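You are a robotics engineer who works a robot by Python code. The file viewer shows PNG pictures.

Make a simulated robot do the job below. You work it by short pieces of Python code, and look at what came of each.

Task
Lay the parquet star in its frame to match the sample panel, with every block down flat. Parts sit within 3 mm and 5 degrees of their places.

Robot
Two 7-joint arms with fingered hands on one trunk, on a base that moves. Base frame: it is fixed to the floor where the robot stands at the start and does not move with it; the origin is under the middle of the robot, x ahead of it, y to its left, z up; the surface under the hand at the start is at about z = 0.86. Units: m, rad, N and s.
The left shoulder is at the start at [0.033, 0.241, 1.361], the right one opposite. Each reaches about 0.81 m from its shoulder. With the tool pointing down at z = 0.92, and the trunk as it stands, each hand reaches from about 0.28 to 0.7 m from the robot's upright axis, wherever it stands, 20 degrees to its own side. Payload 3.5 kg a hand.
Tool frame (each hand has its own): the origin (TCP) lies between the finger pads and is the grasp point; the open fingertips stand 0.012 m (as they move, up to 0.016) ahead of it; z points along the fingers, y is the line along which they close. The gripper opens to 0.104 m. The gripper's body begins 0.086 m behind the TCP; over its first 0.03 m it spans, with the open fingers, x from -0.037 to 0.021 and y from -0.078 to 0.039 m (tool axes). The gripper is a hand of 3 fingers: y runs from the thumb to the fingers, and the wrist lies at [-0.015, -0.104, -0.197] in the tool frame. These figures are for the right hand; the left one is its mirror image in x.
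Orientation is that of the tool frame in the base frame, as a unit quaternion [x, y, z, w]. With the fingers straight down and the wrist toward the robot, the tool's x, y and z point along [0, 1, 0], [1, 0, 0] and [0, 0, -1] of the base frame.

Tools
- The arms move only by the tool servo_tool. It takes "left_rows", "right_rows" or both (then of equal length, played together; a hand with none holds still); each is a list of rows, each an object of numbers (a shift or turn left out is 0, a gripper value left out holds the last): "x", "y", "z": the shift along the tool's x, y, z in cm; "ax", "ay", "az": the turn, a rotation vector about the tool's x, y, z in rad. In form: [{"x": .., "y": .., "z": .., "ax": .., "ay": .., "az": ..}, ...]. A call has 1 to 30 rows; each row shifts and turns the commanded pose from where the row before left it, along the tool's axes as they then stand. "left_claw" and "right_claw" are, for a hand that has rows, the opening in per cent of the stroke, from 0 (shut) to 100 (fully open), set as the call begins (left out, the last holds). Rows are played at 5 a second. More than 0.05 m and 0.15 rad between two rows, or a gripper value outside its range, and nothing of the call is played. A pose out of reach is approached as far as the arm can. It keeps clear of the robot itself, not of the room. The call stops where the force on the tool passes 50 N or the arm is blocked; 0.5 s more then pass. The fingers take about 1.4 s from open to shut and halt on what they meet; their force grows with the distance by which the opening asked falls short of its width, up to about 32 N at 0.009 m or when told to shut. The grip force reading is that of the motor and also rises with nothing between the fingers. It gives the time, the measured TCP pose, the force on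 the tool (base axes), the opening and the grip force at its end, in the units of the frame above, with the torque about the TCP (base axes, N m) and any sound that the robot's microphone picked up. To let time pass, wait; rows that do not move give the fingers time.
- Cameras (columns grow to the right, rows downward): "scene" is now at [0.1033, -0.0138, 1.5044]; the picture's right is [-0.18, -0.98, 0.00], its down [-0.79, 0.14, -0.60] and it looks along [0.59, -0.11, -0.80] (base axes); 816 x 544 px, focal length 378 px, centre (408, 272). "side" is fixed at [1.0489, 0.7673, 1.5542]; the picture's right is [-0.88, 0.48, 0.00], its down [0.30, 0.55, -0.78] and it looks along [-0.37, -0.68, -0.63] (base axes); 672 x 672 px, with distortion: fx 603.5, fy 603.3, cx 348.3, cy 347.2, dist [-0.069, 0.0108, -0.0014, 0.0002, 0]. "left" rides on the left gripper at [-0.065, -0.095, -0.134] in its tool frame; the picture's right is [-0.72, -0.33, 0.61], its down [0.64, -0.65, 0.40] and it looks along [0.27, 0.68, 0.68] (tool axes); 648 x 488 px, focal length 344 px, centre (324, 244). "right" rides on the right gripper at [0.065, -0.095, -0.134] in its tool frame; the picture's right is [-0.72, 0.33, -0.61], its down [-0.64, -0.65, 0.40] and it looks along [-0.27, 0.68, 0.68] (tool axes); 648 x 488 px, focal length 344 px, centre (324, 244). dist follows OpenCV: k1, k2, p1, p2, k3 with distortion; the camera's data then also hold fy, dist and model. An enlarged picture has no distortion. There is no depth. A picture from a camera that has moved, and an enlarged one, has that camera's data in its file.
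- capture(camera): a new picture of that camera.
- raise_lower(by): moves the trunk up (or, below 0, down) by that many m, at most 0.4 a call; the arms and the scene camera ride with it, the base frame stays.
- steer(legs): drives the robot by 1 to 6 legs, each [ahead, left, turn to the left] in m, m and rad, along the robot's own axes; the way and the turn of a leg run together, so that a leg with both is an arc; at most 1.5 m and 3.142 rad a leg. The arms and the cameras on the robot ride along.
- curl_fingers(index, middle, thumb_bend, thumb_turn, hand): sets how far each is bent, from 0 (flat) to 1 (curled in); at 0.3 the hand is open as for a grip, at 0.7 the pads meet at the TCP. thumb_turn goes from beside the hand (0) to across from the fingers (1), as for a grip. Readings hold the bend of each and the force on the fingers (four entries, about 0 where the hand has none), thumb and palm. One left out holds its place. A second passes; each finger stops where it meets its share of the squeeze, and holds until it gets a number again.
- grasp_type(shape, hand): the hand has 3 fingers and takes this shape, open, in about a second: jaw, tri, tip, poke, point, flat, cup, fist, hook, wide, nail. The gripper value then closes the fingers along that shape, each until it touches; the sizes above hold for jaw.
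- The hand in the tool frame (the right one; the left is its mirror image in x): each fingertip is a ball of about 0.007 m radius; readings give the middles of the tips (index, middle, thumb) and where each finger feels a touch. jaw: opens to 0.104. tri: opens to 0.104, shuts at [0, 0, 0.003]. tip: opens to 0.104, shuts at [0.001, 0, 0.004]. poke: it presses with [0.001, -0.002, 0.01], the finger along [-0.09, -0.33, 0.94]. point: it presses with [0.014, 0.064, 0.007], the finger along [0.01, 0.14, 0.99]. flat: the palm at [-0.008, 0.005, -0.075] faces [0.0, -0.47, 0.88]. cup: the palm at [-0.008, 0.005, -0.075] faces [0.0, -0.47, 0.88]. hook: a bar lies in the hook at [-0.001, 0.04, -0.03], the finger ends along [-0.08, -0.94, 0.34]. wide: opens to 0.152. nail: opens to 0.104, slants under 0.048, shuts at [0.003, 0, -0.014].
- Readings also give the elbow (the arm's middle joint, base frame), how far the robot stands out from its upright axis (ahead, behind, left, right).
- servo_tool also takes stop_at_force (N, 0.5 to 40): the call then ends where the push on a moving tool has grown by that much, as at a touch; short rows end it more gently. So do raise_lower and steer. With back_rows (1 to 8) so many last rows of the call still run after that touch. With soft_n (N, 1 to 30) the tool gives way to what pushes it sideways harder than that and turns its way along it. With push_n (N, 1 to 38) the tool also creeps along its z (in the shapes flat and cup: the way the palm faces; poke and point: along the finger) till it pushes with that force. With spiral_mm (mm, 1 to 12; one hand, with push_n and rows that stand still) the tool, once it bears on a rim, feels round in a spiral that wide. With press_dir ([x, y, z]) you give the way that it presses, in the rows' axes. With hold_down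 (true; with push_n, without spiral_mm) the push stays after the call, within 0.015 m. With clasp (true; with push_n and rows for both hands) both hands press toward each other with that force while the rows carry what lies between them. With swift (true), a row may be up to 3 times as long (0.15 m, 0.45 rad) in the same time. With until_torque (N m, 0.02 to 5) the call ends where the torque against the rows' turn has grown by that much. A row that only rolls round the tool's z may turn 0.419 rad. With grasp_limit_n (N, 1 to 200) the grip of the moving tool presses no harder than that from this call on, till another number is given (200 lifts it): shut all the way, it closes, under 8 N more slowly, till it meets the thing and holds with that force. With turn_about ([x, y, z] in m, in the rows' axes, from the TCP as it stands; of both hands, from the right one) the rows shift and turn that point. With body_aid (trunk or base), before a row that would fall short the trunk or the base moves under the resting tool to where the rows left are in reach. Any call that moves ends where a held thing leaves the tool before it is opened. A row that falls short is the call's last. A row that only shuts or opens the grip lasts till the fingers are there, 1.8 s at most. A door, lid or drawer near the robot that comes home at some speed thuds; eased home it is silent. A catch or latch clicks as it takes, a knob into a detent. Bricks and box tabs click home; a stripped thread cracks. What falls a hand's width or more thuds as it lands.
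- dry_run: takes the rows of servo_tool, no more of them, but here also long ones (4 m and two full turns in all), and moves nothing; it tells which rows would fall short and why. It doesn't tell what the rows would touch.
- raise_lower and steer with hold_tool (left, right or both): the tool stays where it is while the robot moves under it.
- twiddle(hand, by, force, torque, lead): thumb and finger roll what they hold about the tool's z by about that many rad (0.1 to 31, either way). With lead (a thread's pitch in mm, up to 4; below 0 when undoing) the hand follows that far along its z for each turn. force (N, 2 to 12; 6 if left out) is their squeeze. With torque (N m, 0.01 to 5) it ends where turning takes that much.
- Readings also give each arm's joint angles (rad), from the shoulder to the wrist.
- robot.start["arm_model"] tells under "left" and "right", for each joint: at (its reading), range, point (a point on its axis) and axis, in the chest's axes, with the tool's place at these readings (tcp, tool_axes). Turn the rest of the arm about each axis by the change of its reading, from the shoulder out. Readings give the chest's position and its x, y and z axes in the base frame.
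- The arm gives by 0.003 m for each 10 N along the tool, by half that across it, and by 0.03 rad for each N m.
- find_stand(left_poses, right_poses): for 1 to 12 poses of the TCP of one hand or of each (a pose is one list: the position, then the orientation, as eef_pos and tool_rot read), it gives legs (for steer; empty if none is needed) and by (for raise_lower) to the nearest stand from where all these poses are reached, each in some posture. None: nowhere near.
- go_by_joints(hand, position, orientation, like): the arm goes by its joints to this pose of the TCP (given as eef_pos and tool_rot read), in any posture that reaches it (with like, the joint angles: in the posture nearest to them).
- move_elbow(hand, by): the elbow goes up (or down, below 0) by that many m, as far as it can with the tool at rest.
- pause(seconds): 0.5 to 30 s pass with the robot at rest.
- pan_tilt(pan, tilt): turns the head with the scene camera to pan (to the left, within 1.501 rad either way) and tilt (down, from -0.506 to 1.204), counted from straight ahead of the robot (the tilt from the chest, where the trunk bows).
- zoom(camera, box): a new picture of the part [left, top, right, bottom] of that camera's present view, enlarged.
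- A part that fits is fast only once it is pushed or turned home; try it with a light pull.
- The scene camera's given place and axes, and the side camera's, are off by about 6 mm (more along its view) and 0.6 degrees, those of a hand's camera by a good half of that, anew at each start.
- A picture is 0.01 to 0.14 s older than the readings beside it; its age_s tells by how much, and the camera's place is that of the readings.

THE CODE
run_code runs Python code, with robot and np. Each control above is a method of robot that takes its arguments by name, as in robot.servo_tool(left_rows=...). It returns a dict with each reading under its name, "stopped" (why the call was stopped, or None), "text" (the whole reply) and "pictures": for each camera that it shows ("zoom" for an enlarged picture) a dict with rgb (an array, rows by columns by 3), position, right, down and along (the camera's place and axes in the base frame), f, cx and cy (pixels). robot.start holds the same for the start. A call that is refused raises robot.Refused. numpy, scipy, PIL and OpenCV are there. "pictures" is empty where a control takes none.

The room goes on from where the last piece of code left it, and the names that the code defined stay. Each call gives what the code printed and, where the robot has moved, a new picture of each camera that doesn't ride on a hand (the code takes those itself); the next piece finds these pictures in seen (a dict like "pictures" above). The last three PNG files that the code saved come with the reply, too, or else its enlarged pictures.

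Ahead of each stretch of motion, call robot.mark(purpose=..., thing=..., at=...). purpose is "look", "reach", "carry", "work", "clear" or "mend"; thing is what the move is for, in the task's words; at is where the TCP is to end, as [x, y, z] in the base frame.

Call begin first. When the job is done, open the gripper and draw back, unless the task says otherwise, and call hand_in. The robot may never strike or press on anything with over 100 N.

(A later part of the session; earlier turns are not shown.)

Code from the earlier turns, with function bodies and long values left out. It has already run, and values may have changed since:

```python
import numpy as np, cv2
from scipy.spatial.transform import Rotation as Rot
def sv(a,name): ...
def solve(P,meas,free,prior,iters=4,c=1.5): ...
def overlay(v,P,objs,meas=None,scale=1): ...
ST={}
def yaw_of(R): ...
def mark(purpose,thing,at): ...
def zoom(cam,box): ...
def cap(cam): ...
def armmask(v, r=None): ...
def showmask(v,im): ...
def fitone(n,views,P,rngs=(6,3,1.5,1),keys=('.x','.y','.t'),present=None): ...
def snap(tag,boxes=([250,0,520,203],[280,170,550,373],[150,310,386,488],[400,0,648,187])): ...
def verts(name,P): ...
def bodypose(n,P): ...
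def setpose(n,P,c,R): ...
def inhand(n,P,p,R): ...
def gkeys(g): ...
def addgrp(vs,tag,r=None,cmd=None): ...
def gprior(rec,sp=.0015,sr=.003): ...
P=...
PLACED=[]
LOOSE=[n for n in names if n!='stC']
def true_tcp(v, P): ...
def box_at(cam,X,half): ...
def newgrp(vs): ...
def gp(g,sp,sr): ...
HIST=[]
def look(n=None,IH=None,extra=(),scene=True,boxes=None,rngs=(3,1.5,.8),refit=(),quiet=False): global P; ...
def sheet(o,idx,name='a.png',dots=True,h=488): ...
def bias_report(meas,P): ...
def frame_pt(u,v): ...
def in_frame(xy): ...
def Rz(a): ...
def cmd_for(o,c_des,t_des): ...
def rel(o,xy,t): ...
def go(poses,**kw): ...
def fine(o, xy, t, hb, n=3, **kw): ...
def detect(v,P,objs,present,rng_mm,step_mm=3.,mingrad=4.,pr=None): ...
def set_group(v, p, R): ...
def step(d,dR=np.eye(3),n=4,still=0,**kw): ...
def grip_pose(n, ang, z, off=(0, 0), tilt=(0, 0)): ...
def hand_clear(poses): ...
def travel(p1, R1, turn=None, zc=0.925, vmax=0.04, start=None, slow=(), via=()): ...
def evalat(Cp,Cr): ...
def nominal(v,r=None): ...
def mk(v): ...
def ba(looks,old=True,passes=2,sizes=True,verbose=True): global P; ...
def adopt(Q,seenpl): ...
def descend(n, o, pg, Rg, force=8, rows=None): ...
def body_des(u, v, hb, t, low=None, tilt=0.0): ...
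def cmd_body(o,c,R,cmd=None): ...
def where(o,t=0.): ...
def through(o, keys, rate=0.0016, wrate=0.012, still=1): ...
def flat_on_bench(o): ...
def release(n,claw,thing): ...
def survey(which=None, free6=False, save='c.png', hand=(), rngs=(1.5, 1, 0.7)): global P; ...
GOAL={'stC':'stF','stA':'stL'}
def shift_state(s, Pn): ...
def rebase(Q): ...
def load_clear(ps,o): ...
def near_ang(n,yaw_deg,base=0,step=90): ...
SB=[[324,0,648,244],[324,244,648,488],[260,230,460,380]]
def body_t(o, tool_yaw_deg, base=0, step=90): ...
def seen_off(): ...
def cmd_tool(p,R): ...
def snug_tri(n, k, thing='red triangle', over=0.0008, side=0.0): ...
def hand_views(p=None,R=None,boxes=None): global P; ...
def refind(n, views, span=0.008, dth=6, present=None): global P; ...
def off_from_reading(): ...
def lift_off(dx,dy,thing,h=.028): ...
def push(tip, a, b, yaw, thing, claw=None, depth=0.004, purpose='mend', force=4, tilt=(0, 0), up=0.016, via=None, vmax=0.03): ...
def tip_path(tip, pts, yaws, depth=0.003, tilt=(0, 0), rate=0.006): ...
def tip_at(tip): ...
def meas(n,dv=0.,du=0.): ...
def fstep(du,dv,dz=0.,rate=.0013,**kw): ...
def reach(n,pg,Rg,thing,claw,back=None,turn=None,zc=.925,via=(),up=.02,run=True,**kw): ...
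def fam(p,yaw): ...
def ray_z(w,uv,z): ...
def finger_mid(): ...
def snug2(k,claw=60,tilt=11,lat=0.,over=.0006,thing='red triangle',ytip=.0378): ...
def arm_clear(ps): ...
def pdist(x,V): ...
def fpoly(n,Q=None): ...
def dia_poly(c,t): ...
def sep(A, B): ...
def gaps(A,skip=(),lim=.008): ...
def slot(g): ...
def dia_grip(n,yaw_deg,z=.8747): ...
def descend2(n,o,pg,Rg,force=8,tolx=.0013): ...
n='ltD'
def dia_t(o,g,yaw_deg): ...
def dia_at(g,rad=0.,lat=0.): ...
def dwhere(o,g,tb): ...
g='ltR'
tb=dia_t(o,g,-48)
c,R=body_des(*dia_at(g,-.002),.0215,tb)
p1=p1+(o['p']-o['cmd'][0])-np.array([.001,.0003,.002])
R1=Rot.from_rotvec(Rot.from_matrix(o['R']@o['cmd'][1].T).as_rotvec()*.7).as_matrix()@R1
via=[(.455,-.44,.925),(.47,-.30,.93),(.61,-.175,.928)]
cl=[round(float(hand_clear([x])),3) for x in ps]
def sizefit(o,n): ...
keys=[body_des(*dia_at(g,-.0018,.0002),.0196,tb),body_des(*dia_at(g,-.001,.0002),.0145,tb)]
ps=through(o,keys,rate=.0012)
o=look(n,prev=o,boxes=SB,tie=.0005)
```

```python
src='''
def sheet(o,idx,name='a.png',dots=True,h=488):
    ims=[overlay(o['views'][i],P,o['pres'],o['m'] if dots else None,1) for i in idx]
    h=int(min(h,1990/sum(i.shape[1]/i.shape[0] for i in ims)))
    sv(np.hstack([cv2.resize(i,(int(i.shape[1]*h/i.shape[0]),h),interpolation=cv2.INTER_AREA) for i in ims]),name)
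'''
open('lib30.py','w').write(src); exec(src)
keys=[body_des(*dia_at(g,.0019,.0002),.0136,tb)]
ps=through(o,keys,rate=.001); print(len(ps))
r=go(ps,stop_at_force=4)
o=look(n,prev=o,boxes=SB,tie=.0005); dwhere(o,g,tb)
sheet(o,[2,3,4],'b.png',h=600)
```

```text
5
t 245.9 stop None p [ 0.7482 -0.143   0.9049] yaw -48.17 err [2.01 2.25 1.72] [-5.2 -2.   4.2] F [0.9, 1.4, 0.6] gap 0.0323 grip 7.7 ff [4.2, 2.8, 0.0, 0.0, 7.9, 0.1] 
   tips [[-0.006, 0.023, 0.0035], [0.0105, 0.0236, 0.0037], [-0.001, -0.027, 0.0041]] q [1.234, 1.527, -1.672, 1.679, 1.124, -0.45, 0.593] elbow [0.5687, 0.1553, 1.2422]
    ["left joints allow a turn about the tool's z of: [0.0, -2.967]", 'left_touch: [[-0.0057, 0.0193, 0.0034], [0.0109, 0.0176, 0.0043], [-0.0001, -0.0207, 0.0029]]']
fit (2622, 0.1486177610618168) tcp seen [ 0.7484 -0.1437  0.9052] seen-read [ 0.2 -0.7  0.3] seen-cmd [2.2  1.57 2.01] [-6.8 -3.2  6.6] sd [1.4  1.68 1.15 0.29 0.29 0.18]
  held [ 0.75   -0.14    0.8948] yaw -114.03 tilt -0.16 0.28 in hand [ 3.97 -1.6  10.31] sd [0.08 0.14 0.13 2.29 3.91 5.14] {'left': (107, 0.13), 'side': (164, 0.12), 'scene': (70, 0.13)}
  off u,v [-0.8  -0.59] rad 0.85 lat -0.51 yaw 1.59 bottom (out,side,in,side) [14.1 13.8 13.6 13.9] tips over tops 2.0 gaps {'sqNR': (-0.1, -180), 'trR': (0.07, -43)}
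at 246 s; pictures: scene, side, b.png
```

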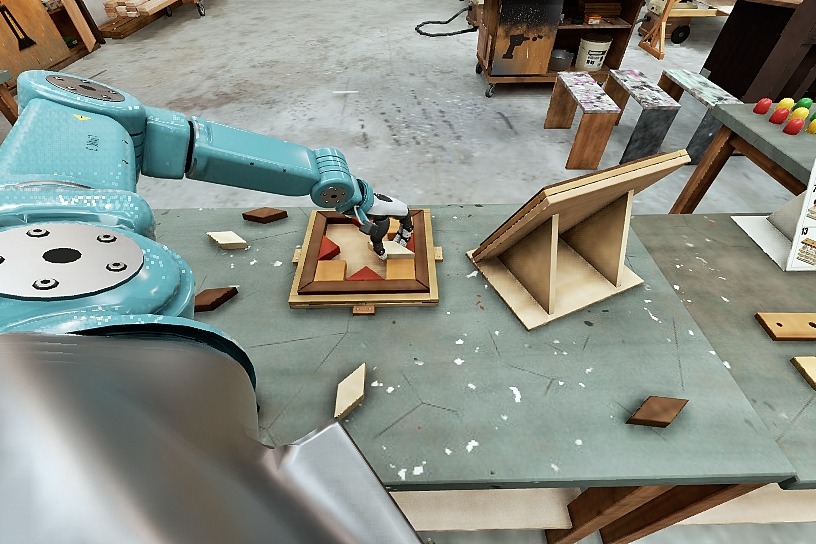

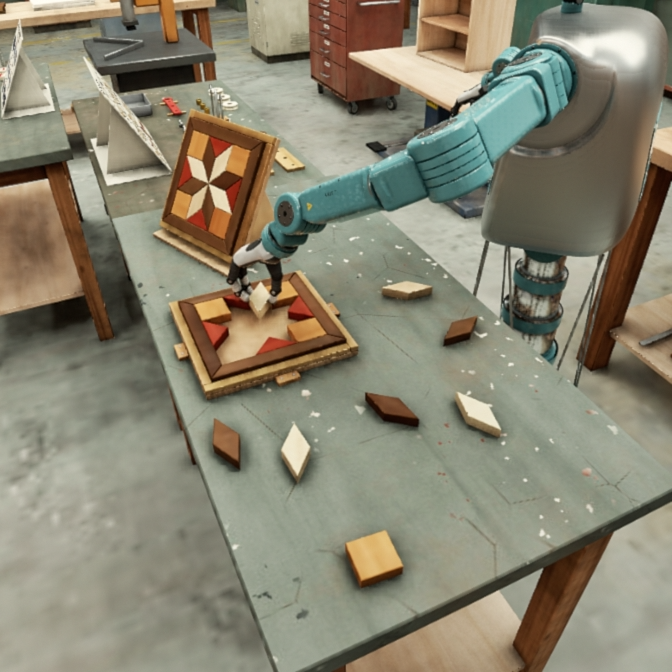

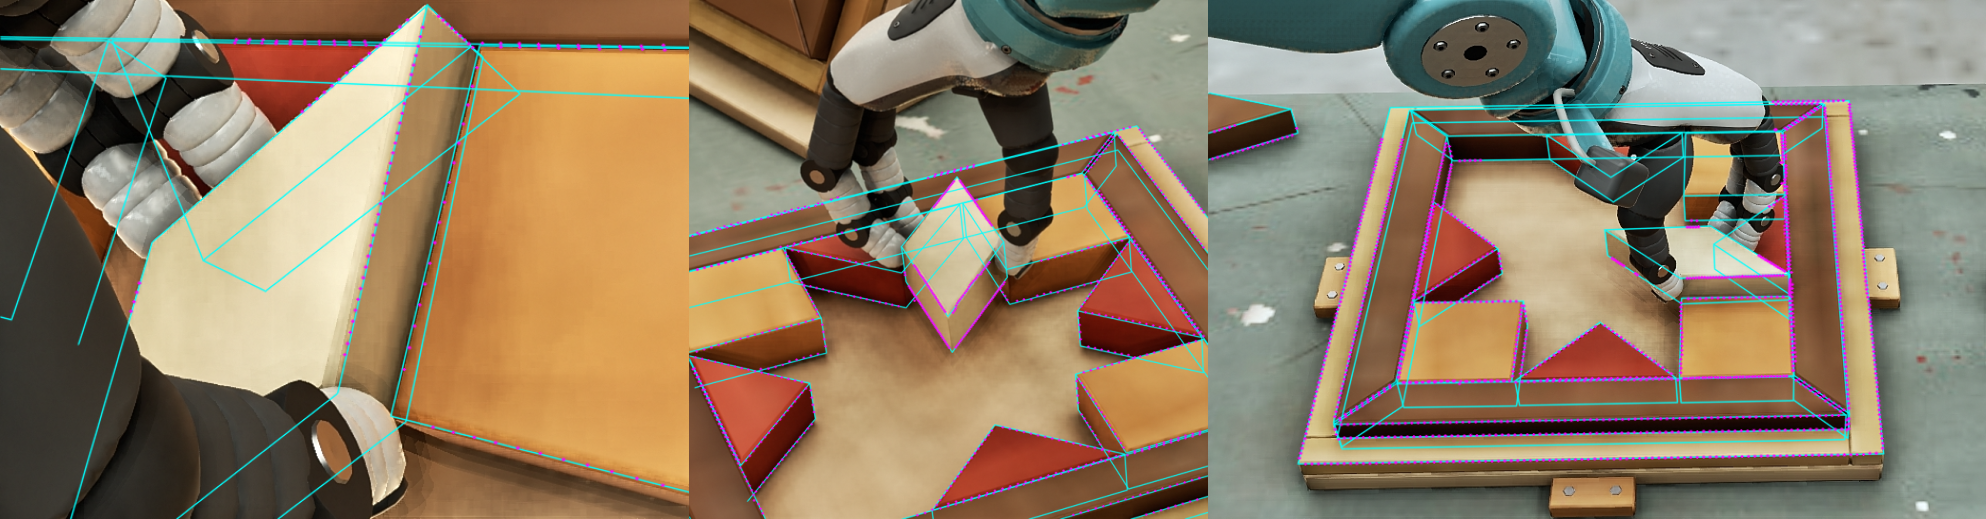

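```python
keys=[body_des(*dia_at(g,.0005,.0002),.0136,tb+np.radians(.3))]
ps=through(o,keys,rate=.001,wrate=.012); print(len(ps))
r=go(ps,stop_at_force=4)
o=look(n,prev=o,boxes=SB,tie=.0005); dwhere(o,g,tb)
sheet(o,[2,3,4],'b.png',h=600)
```

```text
3
t 246.7 stop None p [ 0.749  -0.1442  0.9059] yaw -49.50 err [2.19 1.06 3.01] [-9.2 -6.1  3.4] F [0.6, 2.1, 0.0] gap 0.0323 grip 8.2 ff [4.0, 2.8, 0.0, 0.0, 8.1, 0.1] 
   tips [[-0.006, 0.023, 0.0035], [0.0105, 0.0236, 0.0037], [-0.0001, -0.0256, 0.0032]] q [1.232, 1.525, -1.672, 1.672, 1.145, -0.438, 0.546] elbow [0.5676, 0.1527, 1.2449]
    ["left joints allow a turn about the tool's z of: [0.0, -2.967]", 'left_touch: [[-0.0061, 0.0177, 0.0037], [0.0107, 0.0181, 0.0041], [-0.0002, -0.0214, 0.0027]]']
fit (2643, 0.1483071713694691) tcp seen [ 0.7489 -0.1446  0.9049] seen-read [-0.1 -0.4 -1. ] seen-cmd [2.09 0.63 1.98] [-9.8 -7.9  3.6] sd [1.38 1.66 1.16 0.29 0.29 0.18]
  held [ 0.7509 -0.1409  0.8945] yaw -116.04 tilt 0.11 -0.12 in hand [ 4.17 -1.57 10.27] sd [0.08 0.14 0.13 2.36 4.07 5.14] {'left': (104, 0.13), 'side': (158, 0.14), 'scene': (75, 0.2)}
  off u,v [ 0.18 -1.37] rad 1.20 lat 0.69 yaw -0.42 bottom (out,side,in,side) [13.5 13.6 13.8 13.6] tips over tops 1.7 gaps {'sqNR': (0.61, -180), 'trR': (0.1, -45)}
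at 247 s; pictures: scene, side, b.png
```

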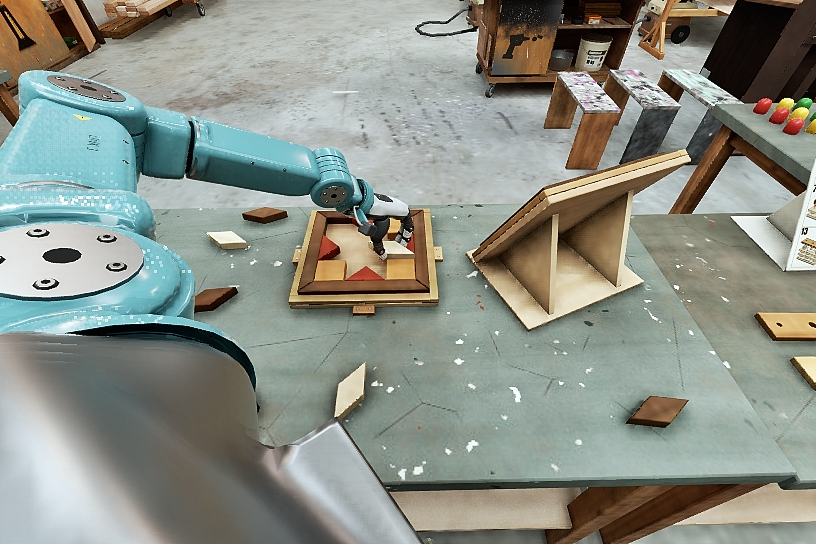

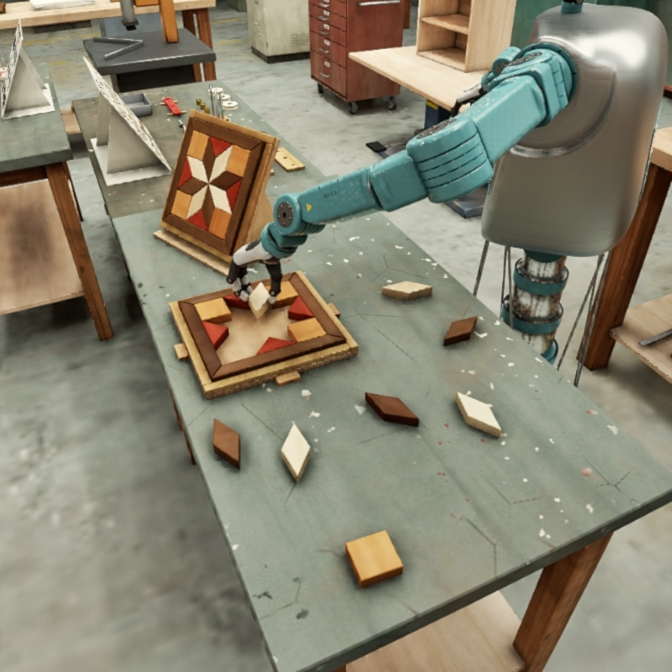

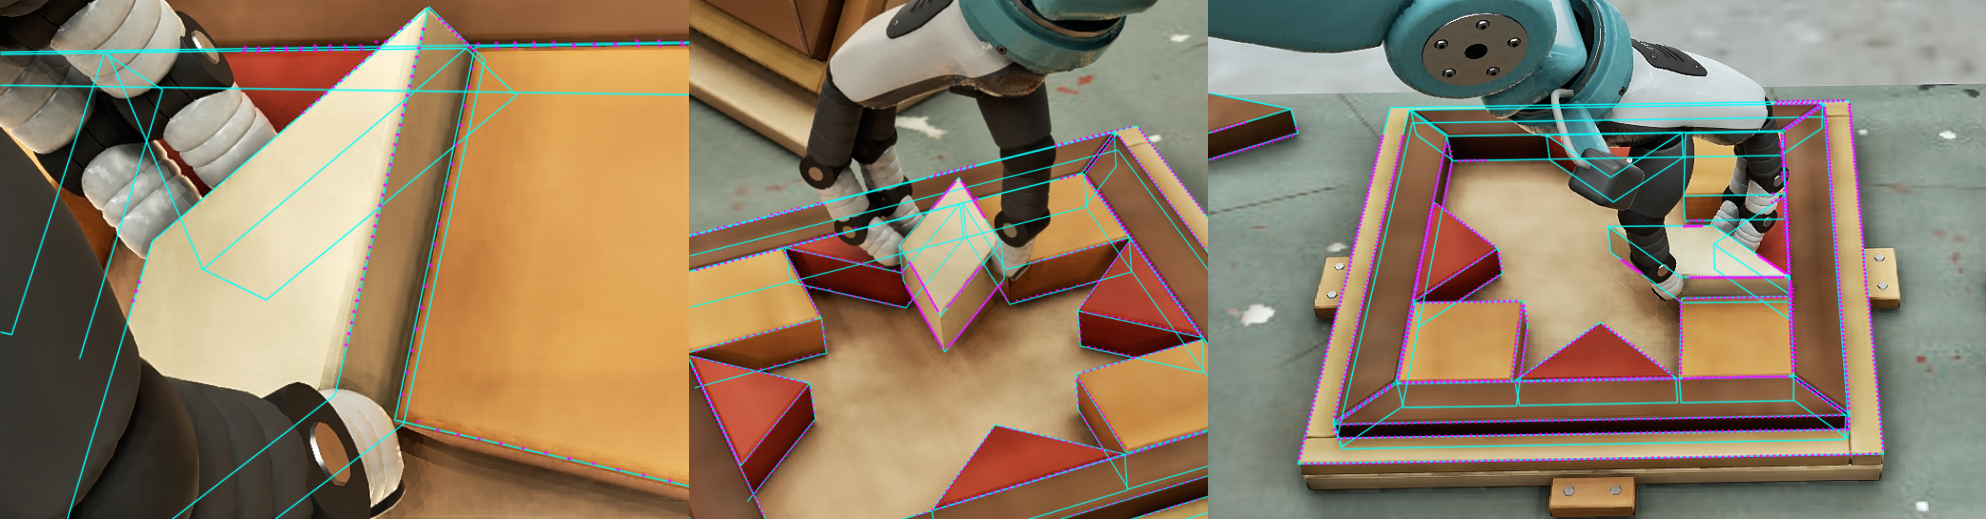

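```python
src='''
def after(n,also=(),save='c.png'):
    ST['moved']=n; hv=hand_views()
    refind(n,hv+[mk(zoom('side',box_at('side',bodypose(n,P)[0],57)))],span=.005)
    s=survey([n]+list(also),hand=hv,save=None); ST['moved']=None
    sheet(s,[0,1,5,2],save,h=520); print('gaps',gaps(fpoly(n),skip=[n])); return s
'''
open('lib31.py','w').write(src); exec(src)
release(n,47,'light diamond')
s=after(n,['trC','sqD'])
```

```text
released: gap 0.0466 ff [0.0, 0.1, 0.1, 0.0, 0.0, 0.0] []
refound ltD 257 [-20.3  -48.89] -112.07
survey (5587, 0.14299826893023798)
   ltD ltR off [-0.6  -0.97] yaw 0.28 sd [0.06 0.1 ]
   trC trR off [-0.48 -0.5 ] yaw 0.09 sd [0.14 0.09]
   sqD sqNR off [-0.64 -0.84] yaw 0.13 sd [0.07 0.08]
gaps {'sqNR': (0.54, -180), 'trR': (0.15, -45)}
at 248 s; pictures: scene, side, c.png
```

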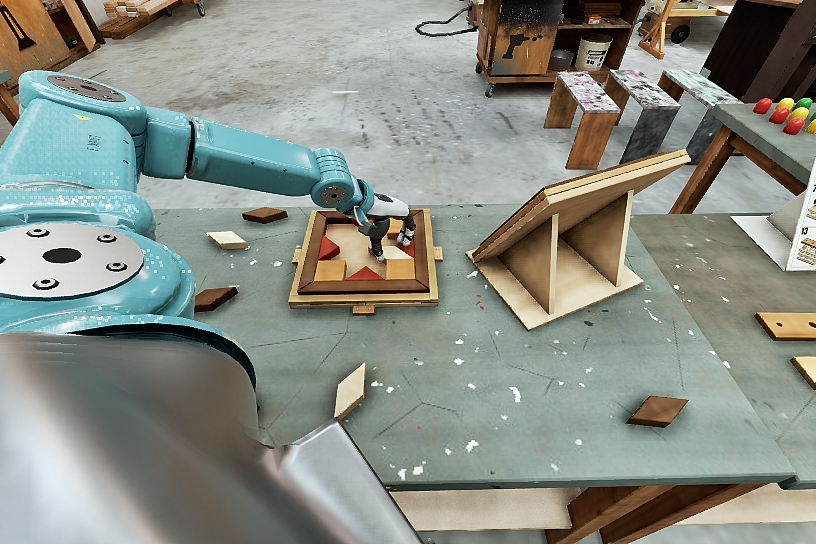

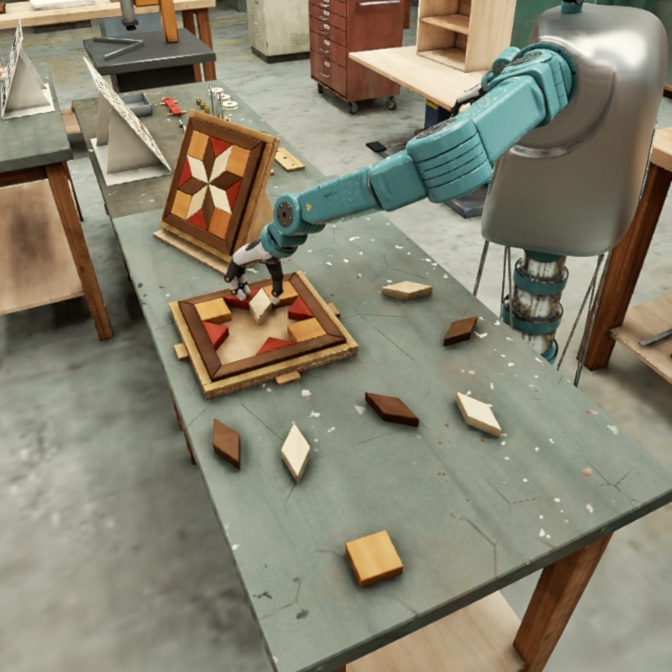

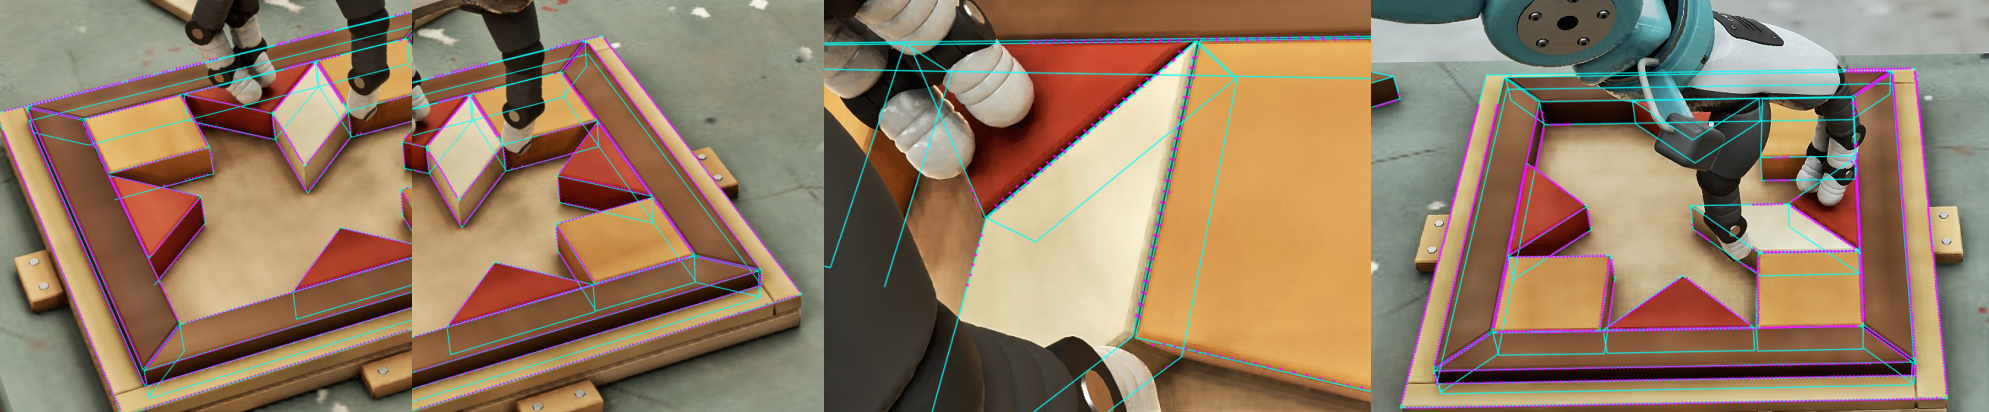

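```python
n='dkD'; pg,Rg=dia_grip(n,-11); print(pg,np.degrees(yaw_of(Rg)))
via=[(.60,-.175,.93),(.465,-.30,.93),(.41,-.44,.928)]
ps=reach(n,pg,Rg,'dark diamond',54,via=via,run=False,r0=.25,r1=.02)
cl=[round(float(hand_clear([x])),3) for x in ps]; print(cl); print(arm_clear(ps)); print([int(np.degrees(yaw_of(R))) for p,R in ps])
if min(cl)>.035:
    o=reach(n,pg,Rg,'dark diamond',54,via=via,r0=.25,r1=.02)
    if o:
        pg,Rg=dia_grip(n,-11,z=.8742)
        r=descend2(n,o,pg,Rg)
        if r:
            LOOSE.remove(n); GOAL[n]='dkR'
            o=look(n,scene=False,boxes=SB,rngs=(4,3,1.5,.8),tie=None)
            V=verts(n,P); print(np.round((V[4:,2]-P['z0'])*1000,1),np.round(Rot.from_matrix(o['IH'][1]).as_euler('xyz',degrees=True),1))
        sheet(o,[1,2,3],'a.png')
```

```text
[ 0.39981468 -0.52304182  0.87821692] -11.163634932309122
rows 20 panel 0.052
every row is in reach
left fingertips at the last pose, as now bent (base frame): [[0.432, -0.535, 0.897], [0.435, -0.519, 0.897], [0.37, -0.517, 0.897]]
[0.095, 0.097, 0.102, 0.106, 0.112, 0.105, 0.091, 0.078, 0.066, 0.059, 0.052, 0.075, 0.098, 0.121, 0.139, 0.155, 0.16, 0.159, 0.158, 0.158]
[(112, 4.1), (114, 3.6), (119, 2.8), (123, 2.1), (128, 1.5), (122, 1.1), (107, 0.9), (93, 0.8), (84, 0.8), (77, 1.0), (62, 1.5), (87, 2.2), (112, 2.3), (101, 2.4), (102, 2.3), (102, 2.0), (121, 1.7), (122, 1.7), (122, 1.7), (122, 1.7)]
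[-49, -49, -49, -49, -49, -49, -46, -43, -39, -35, -31, -26, -22, -18, -15, -12, -11, -11, -11, -11]
rows 20 panel 0.052
t 252.3 stop None p [ 0.4023 -0.5232  0.9035] yaw -10.96 err [ 2.49 -0.16  5.28] [-0.1 -3.9  3.5] F [-0.4, 0.6, -0.4] gap 0.0552 grip 0.2 ff [0.1, 0.1, 0.1, 0.1, 0.0, 0.0] 
   tips [[-0.0056, 0.0352, 0.0042], [0.0112, 0.035, 0.0044], [0.0006, -0.0365, 0.0034]] q [1.253, -0.061, -1.527, 1.07, 0.559, -1.676, 1.932] elbow [0.4169, -0.2398, 1.1421]
    ["left joints allow a turn about the tool's z of: [1.745, -0.524]"]
fit (683, 0.11065963981547353) tcp seen [ 0.4021 -0.525   0.9025] seen-read [-0.2 -1.8 -1. ] seen-cmd [ 2.26 -1.93  4.33] [-0.1 -3.9  2.9] sd [1.95 1.93 1.89 0.48 0.48 0.6 ]
piece moved by [-0.04 -0.2  -0.15]
at grip pose, off in tool axes [0.6 0.4 1.3] by reading [1.9 1.5 1.6]
at grip pose, off in tool axes [0.5 0.6 1.9] by reading [1.8 1.3 1.5]
t 255.6 stop None p [ 0.4016 -0.5217  0.8762] yaw -11.45 err [4.55 0.09 2.01] [-1.7 -9.   0.6] F [-0.4, 0.0, 0.0] gap 0.0353 grip 7.9 ff [2.8, 2.2, 0.1, 0.0, 5.0, 0.1] 
   tips [[-0.0061, 0.0241, 0.0044], [0.0111, 0.023, 0.0036], [-0.0005, -0.0256, 0.0025]] q [1.208, -0.075, -1.546, 1.023, 0.525, -1.621, 1.937] elbow [0.4133, -0.235, 1.1361]
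    ["left joints allow a turn about the tool's z of: [1.571, -0.349]", 'left_touch: [[-0.0058, 0.0189, 0.0038], [0.0113, 0.0191, 0.0039], [0.0004, -0.0205, 0.0032]]']
fit (279, 0.16485809579240693) tcp seen [ 0.4008 -0.5212  0.8769] seen-read [-0.8  0.5  0.7] seen-cmd [3.74 0.55 2.68] [-1.9 -8.8  0.7] sd [1.97 1.98 1.99 1.9  0.63 1.63]
  held [ 0.401  -0.5165  0.8702] yaw -78.41 tilt 0.13 -0.52 in hand [ 4.66 -0.9   6.63] sd [0.89 1.59 0.85 5.64 3.56 6.78] {'left': (172, 0.13), 'side': (107, 0.21), 'scene': (1, 0.0)}
[1.3 1.5 1.3 1.1] [179.4  -0.6 157. ]
at 256 s; pictures: scene, side, a.png
```

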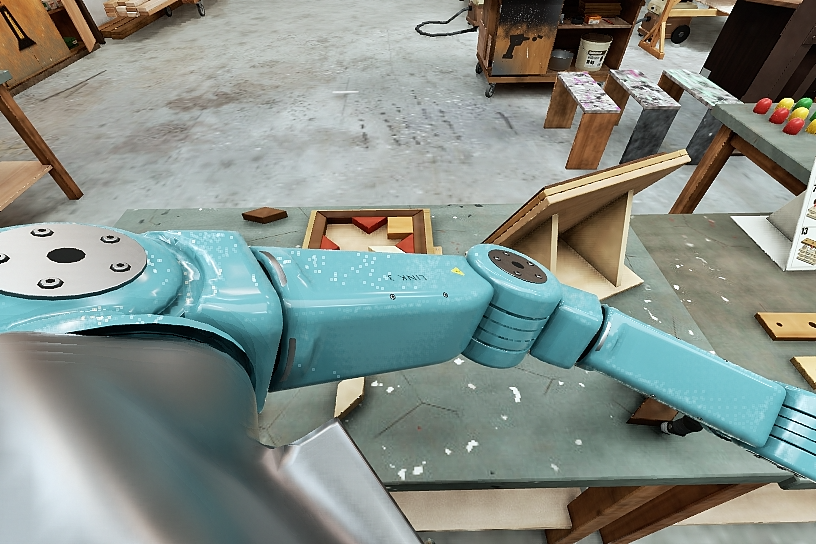

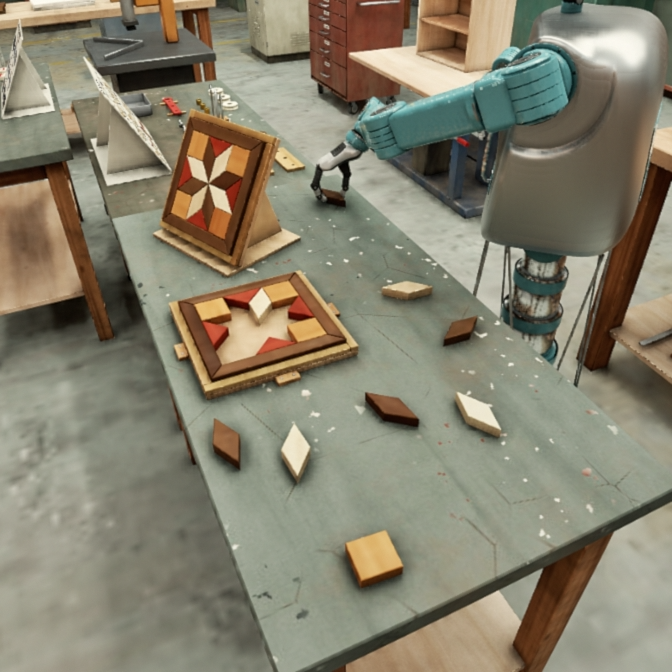

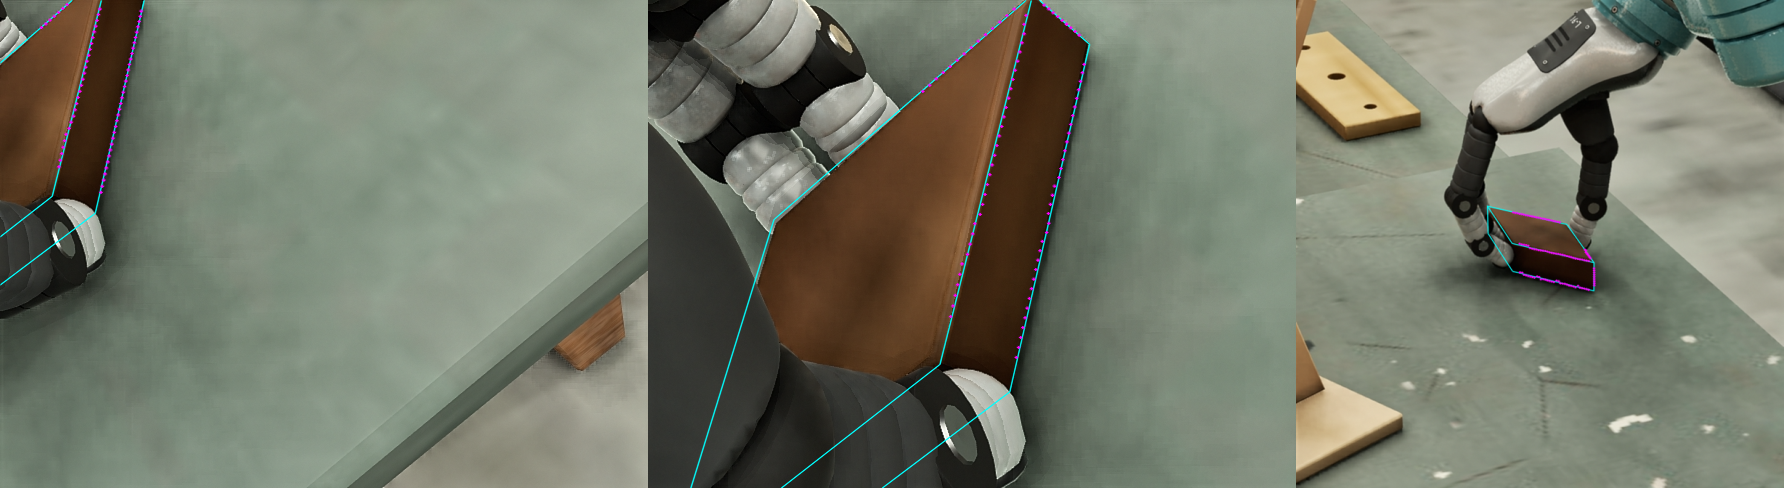

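```python
src='''
from scipy.optimize import minimize
def gaps(A,skip=(),lim=.008):
    out={}
    for q in PLACED:
        if q in skip: continue
        d,nn=sep(A,fpoly(q))
        if d<(lim if q[:2]!='st' else .003): out[GOAL[q]]=(round(float(d)*1000,2),int(round(np.degrees(np.arctan2(nn[1],nn[0])))))
    return out
def best_in(g,cap=.0018,skip=()):
    # place in the slot with the most room to its neighbours
    c,t=slot(g); nb=[fpoly(q) for q in PLACED if q not in skip and sep(dia_poly(c,t),fpoly(q))[0]<.004]
    def f(x):
        A=dia_poly(c+x[:2]/1000,t+x[2]/50); G=np.array([sep(A,B)[0] for B in nb])*1000
        return np.exp(-3*G).sum()+.002*(x[:2]@x[:2])+.01*x[2]**2
    x=minimize(f,np.zeros(3),method='Nelder-Mead',options=dict(xatol=.02,fatol=1e-5,initial_simplex=np.vstack([np.zeros(3),np.eye(3)*.7]))).x
    print('best in',g,np.round(x[:2],2),'yaw %.2f'%np.degrees(x[2]/50),gaps(dia_poly(c+x[:2]/1000,t+x[2]/50),skip))
    return c+x[:2]/1000,x[2]/50
def carry_pose(o,cq,t,hb=.0215,bias=(.0015,-.0003,.0015)):
    c,R=body_des(*cq,hb,t); dR=R@o['Rb'].T; pd=c+dR@(o['p']-o['c'])
    return pd-np.array(bias),Rot.from_rotvec([.004,.003,-.002]).as_matrix()@dR@o['R']
'''
open('lib32.py','w').write(src); exec(src)
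g='dkR'; tb=dia_t(o,g,-3); cq,dt=best_in(g)
p1,R1=carry_pose(o,cq,tb+dt); print(p1,np.degrees(yaw_of(R1)))
via=[(.41,-.44,.925),(.465,-.30,.93),(.61,-.175,.928)]
ps=travel(p1,R1,zc=.922,via=via,r0=.2,r1=.03); cl=[round(float(hand_clear([x])),3) for x in ps]; print(len(ps),cl,arm_clear(ps))
if min(cl)>.03:
    mark('carry','dark diamond',p1+[0,0,-.005])
    r=go(ps)
    o=look(n,IH=o['IH'],boxes=SB,rngs=(3,1.5,.8),tie=.001); dwhere(o,g,tb)
    sheet(o,[2,3,4],'a.png',h=600)
```

```text
best in dkR [-0.13  1.39] yaw 0.01 {'stR': (2.89, -90), 'sqFR': (0.93, 0), 'trR': (2.09, -135), 'ltR': (0.94, -180)}
[ 0.78930733 -0.14465454  0.90756117] -3.7520498238414386
21 [0.158, 0.162, 0.147, 0.128, 0.104, 0.079, 0.053, 0.064, 0.073, 0.082, 0.096, 0.109, 0.122, 0.112, 0.103, 0.095, 0.088, 0.084, 0.083, 0.083, 0.083] [(123, 1.6), (119, 1.7), (100, 2.1), (104, 2.4), (102, 2.3), (98, 2.2), (73, 2.1), (72, 1.7), (81, 1.4), (87, 1.2), (100, 1.1), (113, 1.1), (124, 1.2), (114, 1.7), (105, 2.3), (97, 2.9), (90, 3.6), (86, 4.2), (86, 4.3), (86, 4.3), (86, 4.3)]
t 260.3 stop None p [ 0.7915 -0.146   0.91  ] yaw -3.64 err [ 2.19 -1.35  2.44] [-6.1 -7.4  1.8] F [-0.7, -0.6, -0.4] gap 0.0346 grip 7.4 ff [4.3, 3.7, 0.1, 0.0, 7.8, 0.0] 
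   tips [[-0.0061, 0.024, 0.0031], [0.0122, 0.0233, 0.0041], [-0.0011, -0.026, 0.0031]] q [1.33, 1.356, -1.714, 1.639, 0.705, -0.997, 1.604] elbow [0.585, 0.1079, 1.228]
    ["left joints allow a turn about the tool's z of: [0.698, -1.745]", 'left_touch: [[-0.0055, 0.0189, 0.0033], [0.0108, 0.0179, 0.0038], [0.0, -0.0209, 0.0026]]']
fit (3093, 0.15313683896619343) tcp seen [ 0.7916 -0.1458  0.9103] seen-read [0.1 0.2 0.3] seen-cmd [ 2.33 -1.17  2.78] [-5.3 -5.8  1.9] sd [1.13 1.42 1.28 0.29 0.25 0.15]
  held [ 0.7909 -0.1419  0.9035] yaw -69.17 tilt -1.70 0.25 in hand [ 3.91 -1.08  6.79] sd [0.1  0.1  0.08 2.61 2.8  5.35] {'left': (173, 0.17), 'side': (116, 0.09), 'scene': (165, 0.13)}
  off u,v [ 0.55 -0.45] rad 0.63 lat 0.33 yaw 1.45 bottom (out,side,in,side) [24.  22.3 21.3 22.9] tips over tops 7.2 gaps {'stR': (1.57, -90), 'sqFR': (-0.93, 0), 'trR': (1.15, -135), 'ltR': (0.68, -180)}
at 260 s; pictures: scene, side, a.png
```

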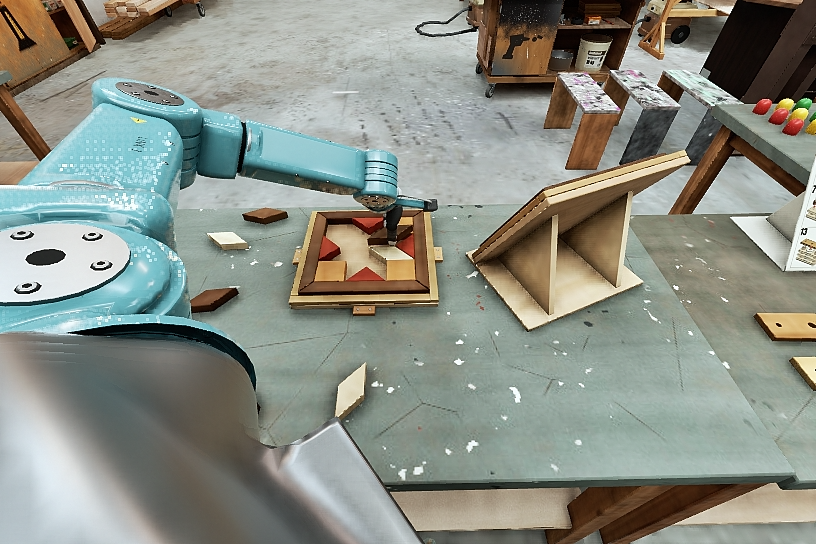

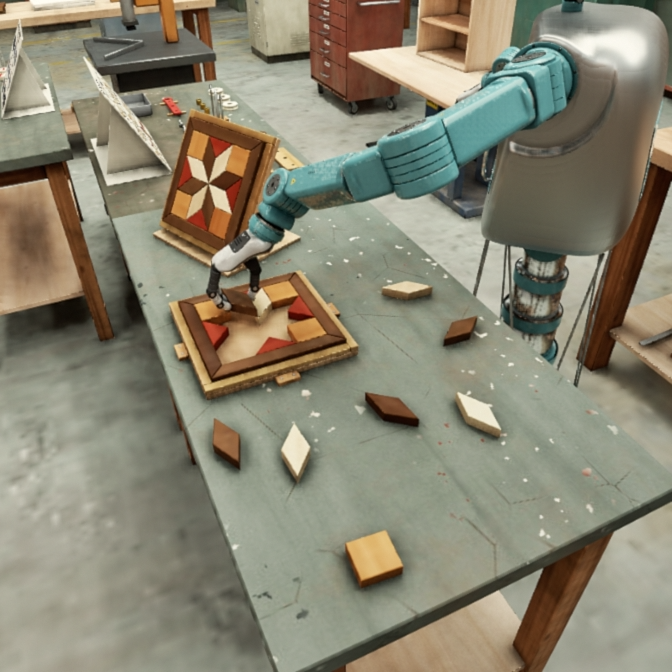

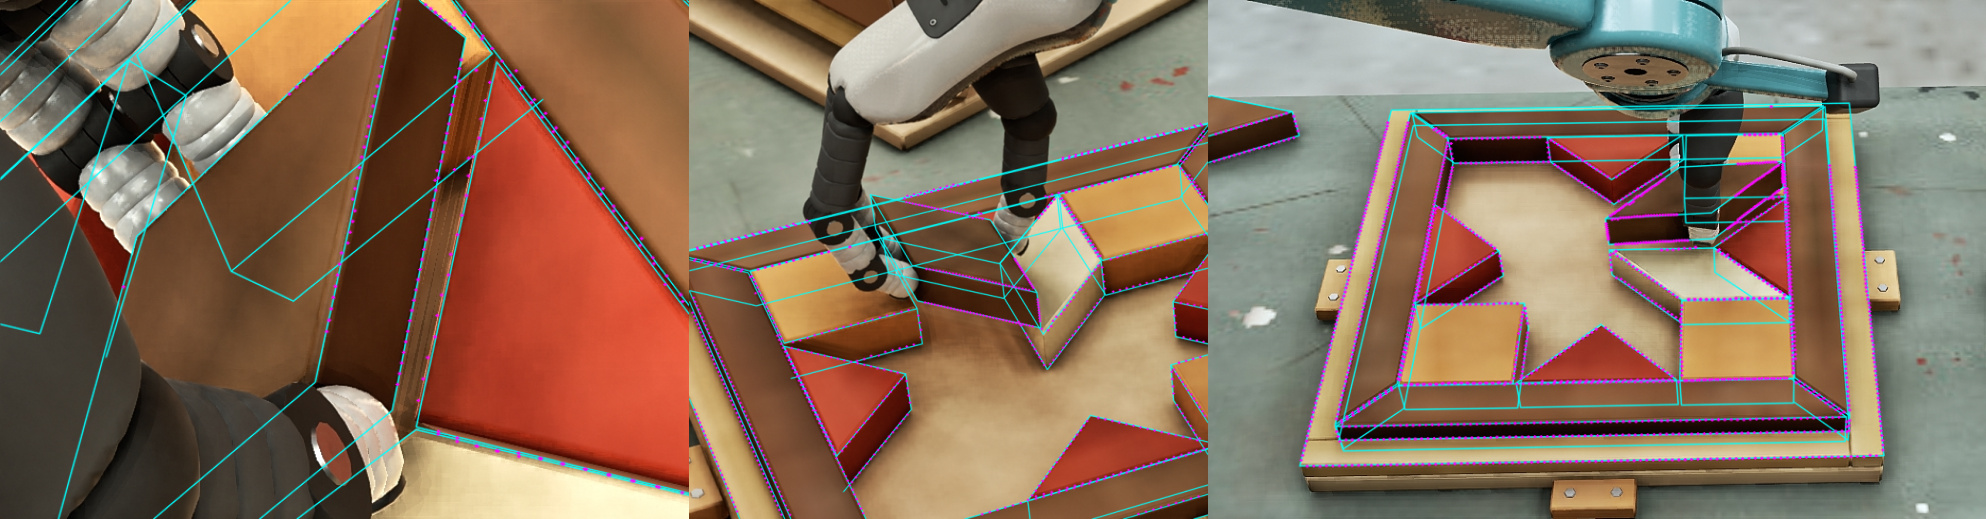

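```python
cq=slot(g)[0]+np.array([-.00013,.0007])
keys=[body_des(*cq,.0195,tb)]
ps=through(o,keys,rate=.001,wrate=.011); print(len(ps))
r=go(ps,stop_at_force=4)
o=look(n,prev=o,boxes=SB,tie=.0005); dwhere(o,g,tb)
sheet(o,[2,3,4],'b.png',h=600)
```

```text
5
t 261.6 stop None p [ 0.7911 -0.1438  0.9064] yaw -5.37 err [2.58 0.15 2.08] [-3.  -5.1 -2.5] F [-0.4, 1.1, -0.5] gap 0.0346 grip 8.2 ff [4.3, 3.6, 0.0, 0.0, 7.8, 0.0] 
   tips [[-0.0061, 0.024, 0.0031], [0.0122, 0.0233, 0.0041], [-0.0011, -0.026, 0.0031]] q [1.325, 1.347, -1.717, 1.634, 0.698, -1.004, 1.573] elbow [0.5885, 0.1051, 1.231]
    ["left joints allow a turn about the tool's z of: [0.698, -1.745]", 'left_touch: [[-0.0065, 0.019, 0.0031], [0.0105, 0.0172, 0.0043], [0.0007, -0.0207, 0.003]]']
fit (3022, 0.16703175935373715) tcp seen [ 0.7905 -0.1445  0.906 ] seen-read [-0.6 -0.7 -0.4] seen-cmd [ 2.02 -0.54  1.63] [-2.8 -3.6 -2. ] sd [1.09 1.44 1.27 0.28 0.23 0.14]
  held [ 0.79   -0.1403  0.8993] yaw -70.66 tilt 0.36 0.34 in hand [ 3.97 -1.02  6.78] sd [0.1  0.1  0.08 2.66 2.74 5.33] {'left': (174, 0.25), 'side': (112, 0.13), 'scene': (164, 0.18)}
  off u,v [-0.47  1.43] rad -1.50 lat 0.12 yaw -0.05 bottom (out,side,in,side) [18.  18.3 18.8 18.4] tips over tops 2.8 gaps {'stR': (2.91, -90), 'sqFR': (1.26, 0), 'trR': (1.84, -135), 'ltR': (0.6, -180)}
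at 262 s; pictures: scene, side, b.png
```

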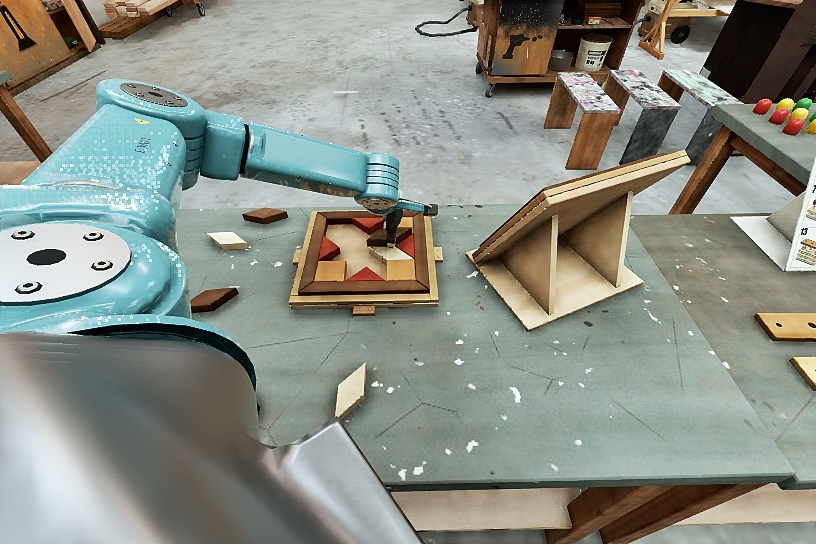

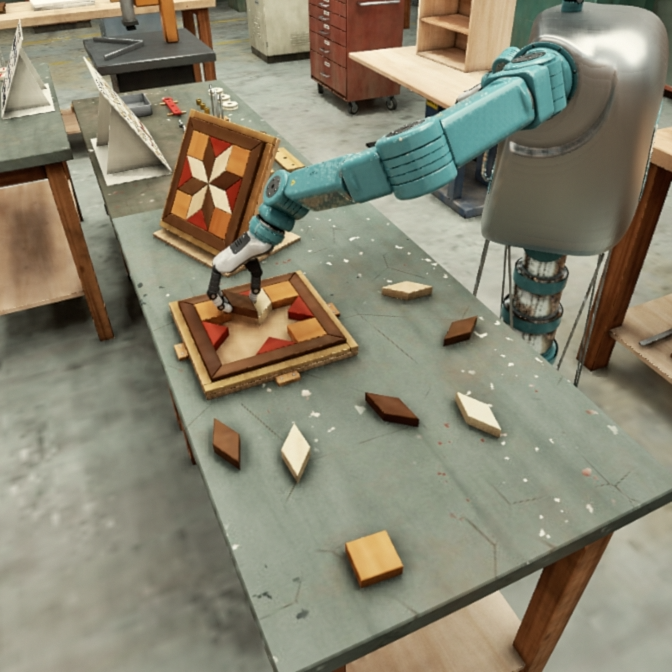

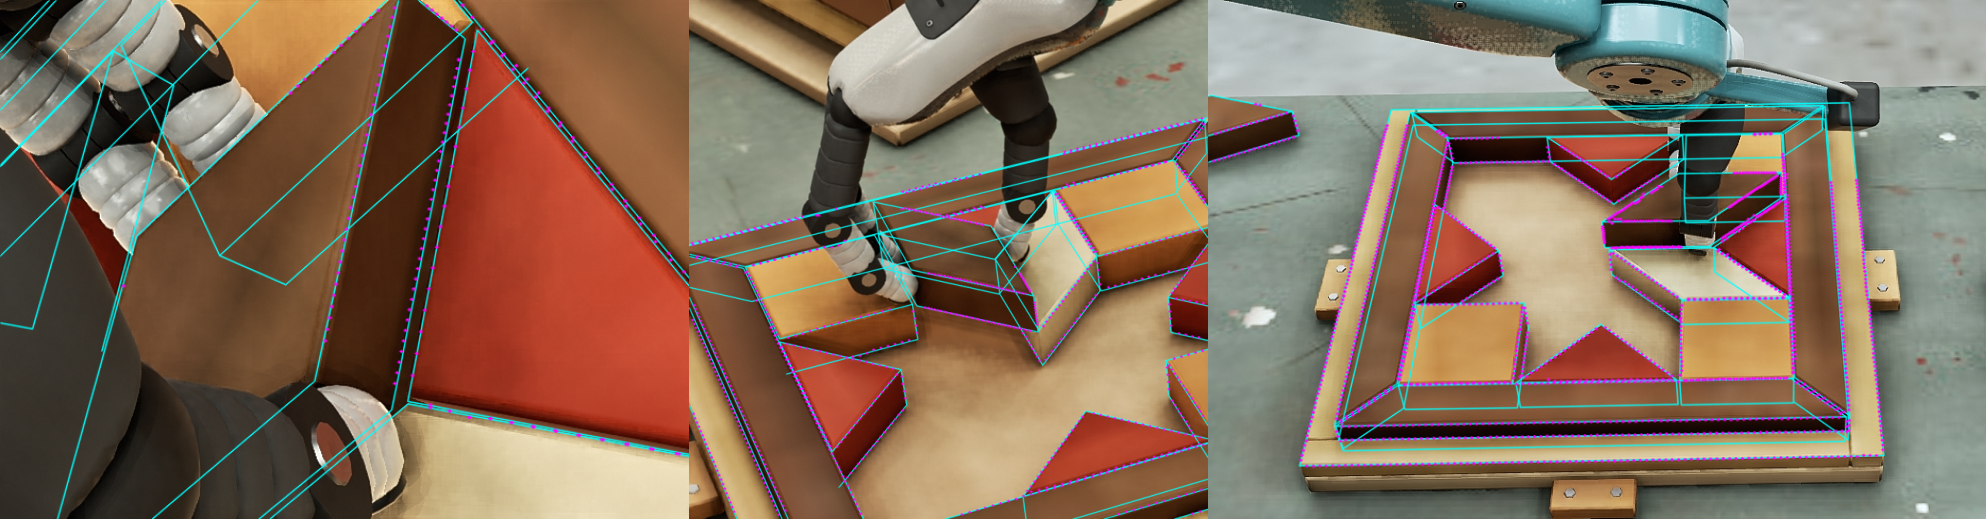

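```python
c0=slot(g)[0]
keys=[body_des(*(c0+[-.0002,.0008]),.0168,tb),body_des(*(c0+[.0001,-.0006]),.0162,tb)]
ps=through(o,keys,rate=.001,wrate=.011); print(len(ps))
r=go(ps,stop_at_force=4)
o=look(n,prev=o,boxes=SB,tie=.0003); dwhere(o,g,tb)
sheet(o,[2,3,4],'b.png',h=600)
```

```text
5
t 263.2 stop stopped in row 5 (left hand): the force on the tool changed by as much as was asked; the commanded pose now lies on the row's line, as far along as the tool got p [ 0.7912 -0.145   0.9044] yaw -5.28 err [2.31 0.91 2.21] [-5.6 -7.3 -2. ] F [-0.6, 0.6, 1.3] gap 0.0341 grip 7.8 ff [4.1, 3.8, 0.0, 0.0, 9.0, 0.1] 
   tips [[-0.0054, 0.0228, 0.0036], [0.0112, 0.0246, 0.0044], [0.0008, -0.0266, 0.0035]] q [1.318, 1.346, -1.716, 1.635, 0.682, -0.993, 1.592] elbow [0.5849, 0.1054, 1.2272]
    ["left joints allow a turn about the tool's z of: [0.698, -1.745]", "stopped in row 5 (left hand): the force on the tool changed by as much as was asked; the commanded pose now lies on the row's line, as far along as the tool got", 'left_touch: [[-0.0052, 0.019, 0.0026], [0.0108, 0.0193, 0.0041], [0.0001, -0.0228, 0.0032]]']
fit (3007, 0.16598794312315537) tcp seen [ 0.7907 -0.1456  0.9049] seen-read [-0.5 -0.6  0.5] seen-cmd [1.8  0.31 2.7 ] [-5.7 -4.9 -2.2] sd [1.08 1.43 1.26 0.28 0.23 0.14]
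  held [ 0.7903 -0.1412  0.8978] yaw -72.52 tilt -0.67 0.66 in hand [ 4.18 -0.98  7.12] sd [0.09 0.1  0.08 2.46 2.57 4.93] {'left': (178, 0.33), 'side': (116, 0.15), 'scene': (165, 0.08)}
  off u,v [-0.19  0.32] rad -0.37 lat -0.05 yaw -1.91 bottom (out,side,in,side) [17.3 16.6 16.5 17.2] tips over tops 1.7 gaps {'stR': (1.19, -90), 'sqFR': (0.74, -2), 'trR': (-0.27, -135), 'ltR': (0.62, -180)}
at 263 s; pictures: scene, side, b.png
```

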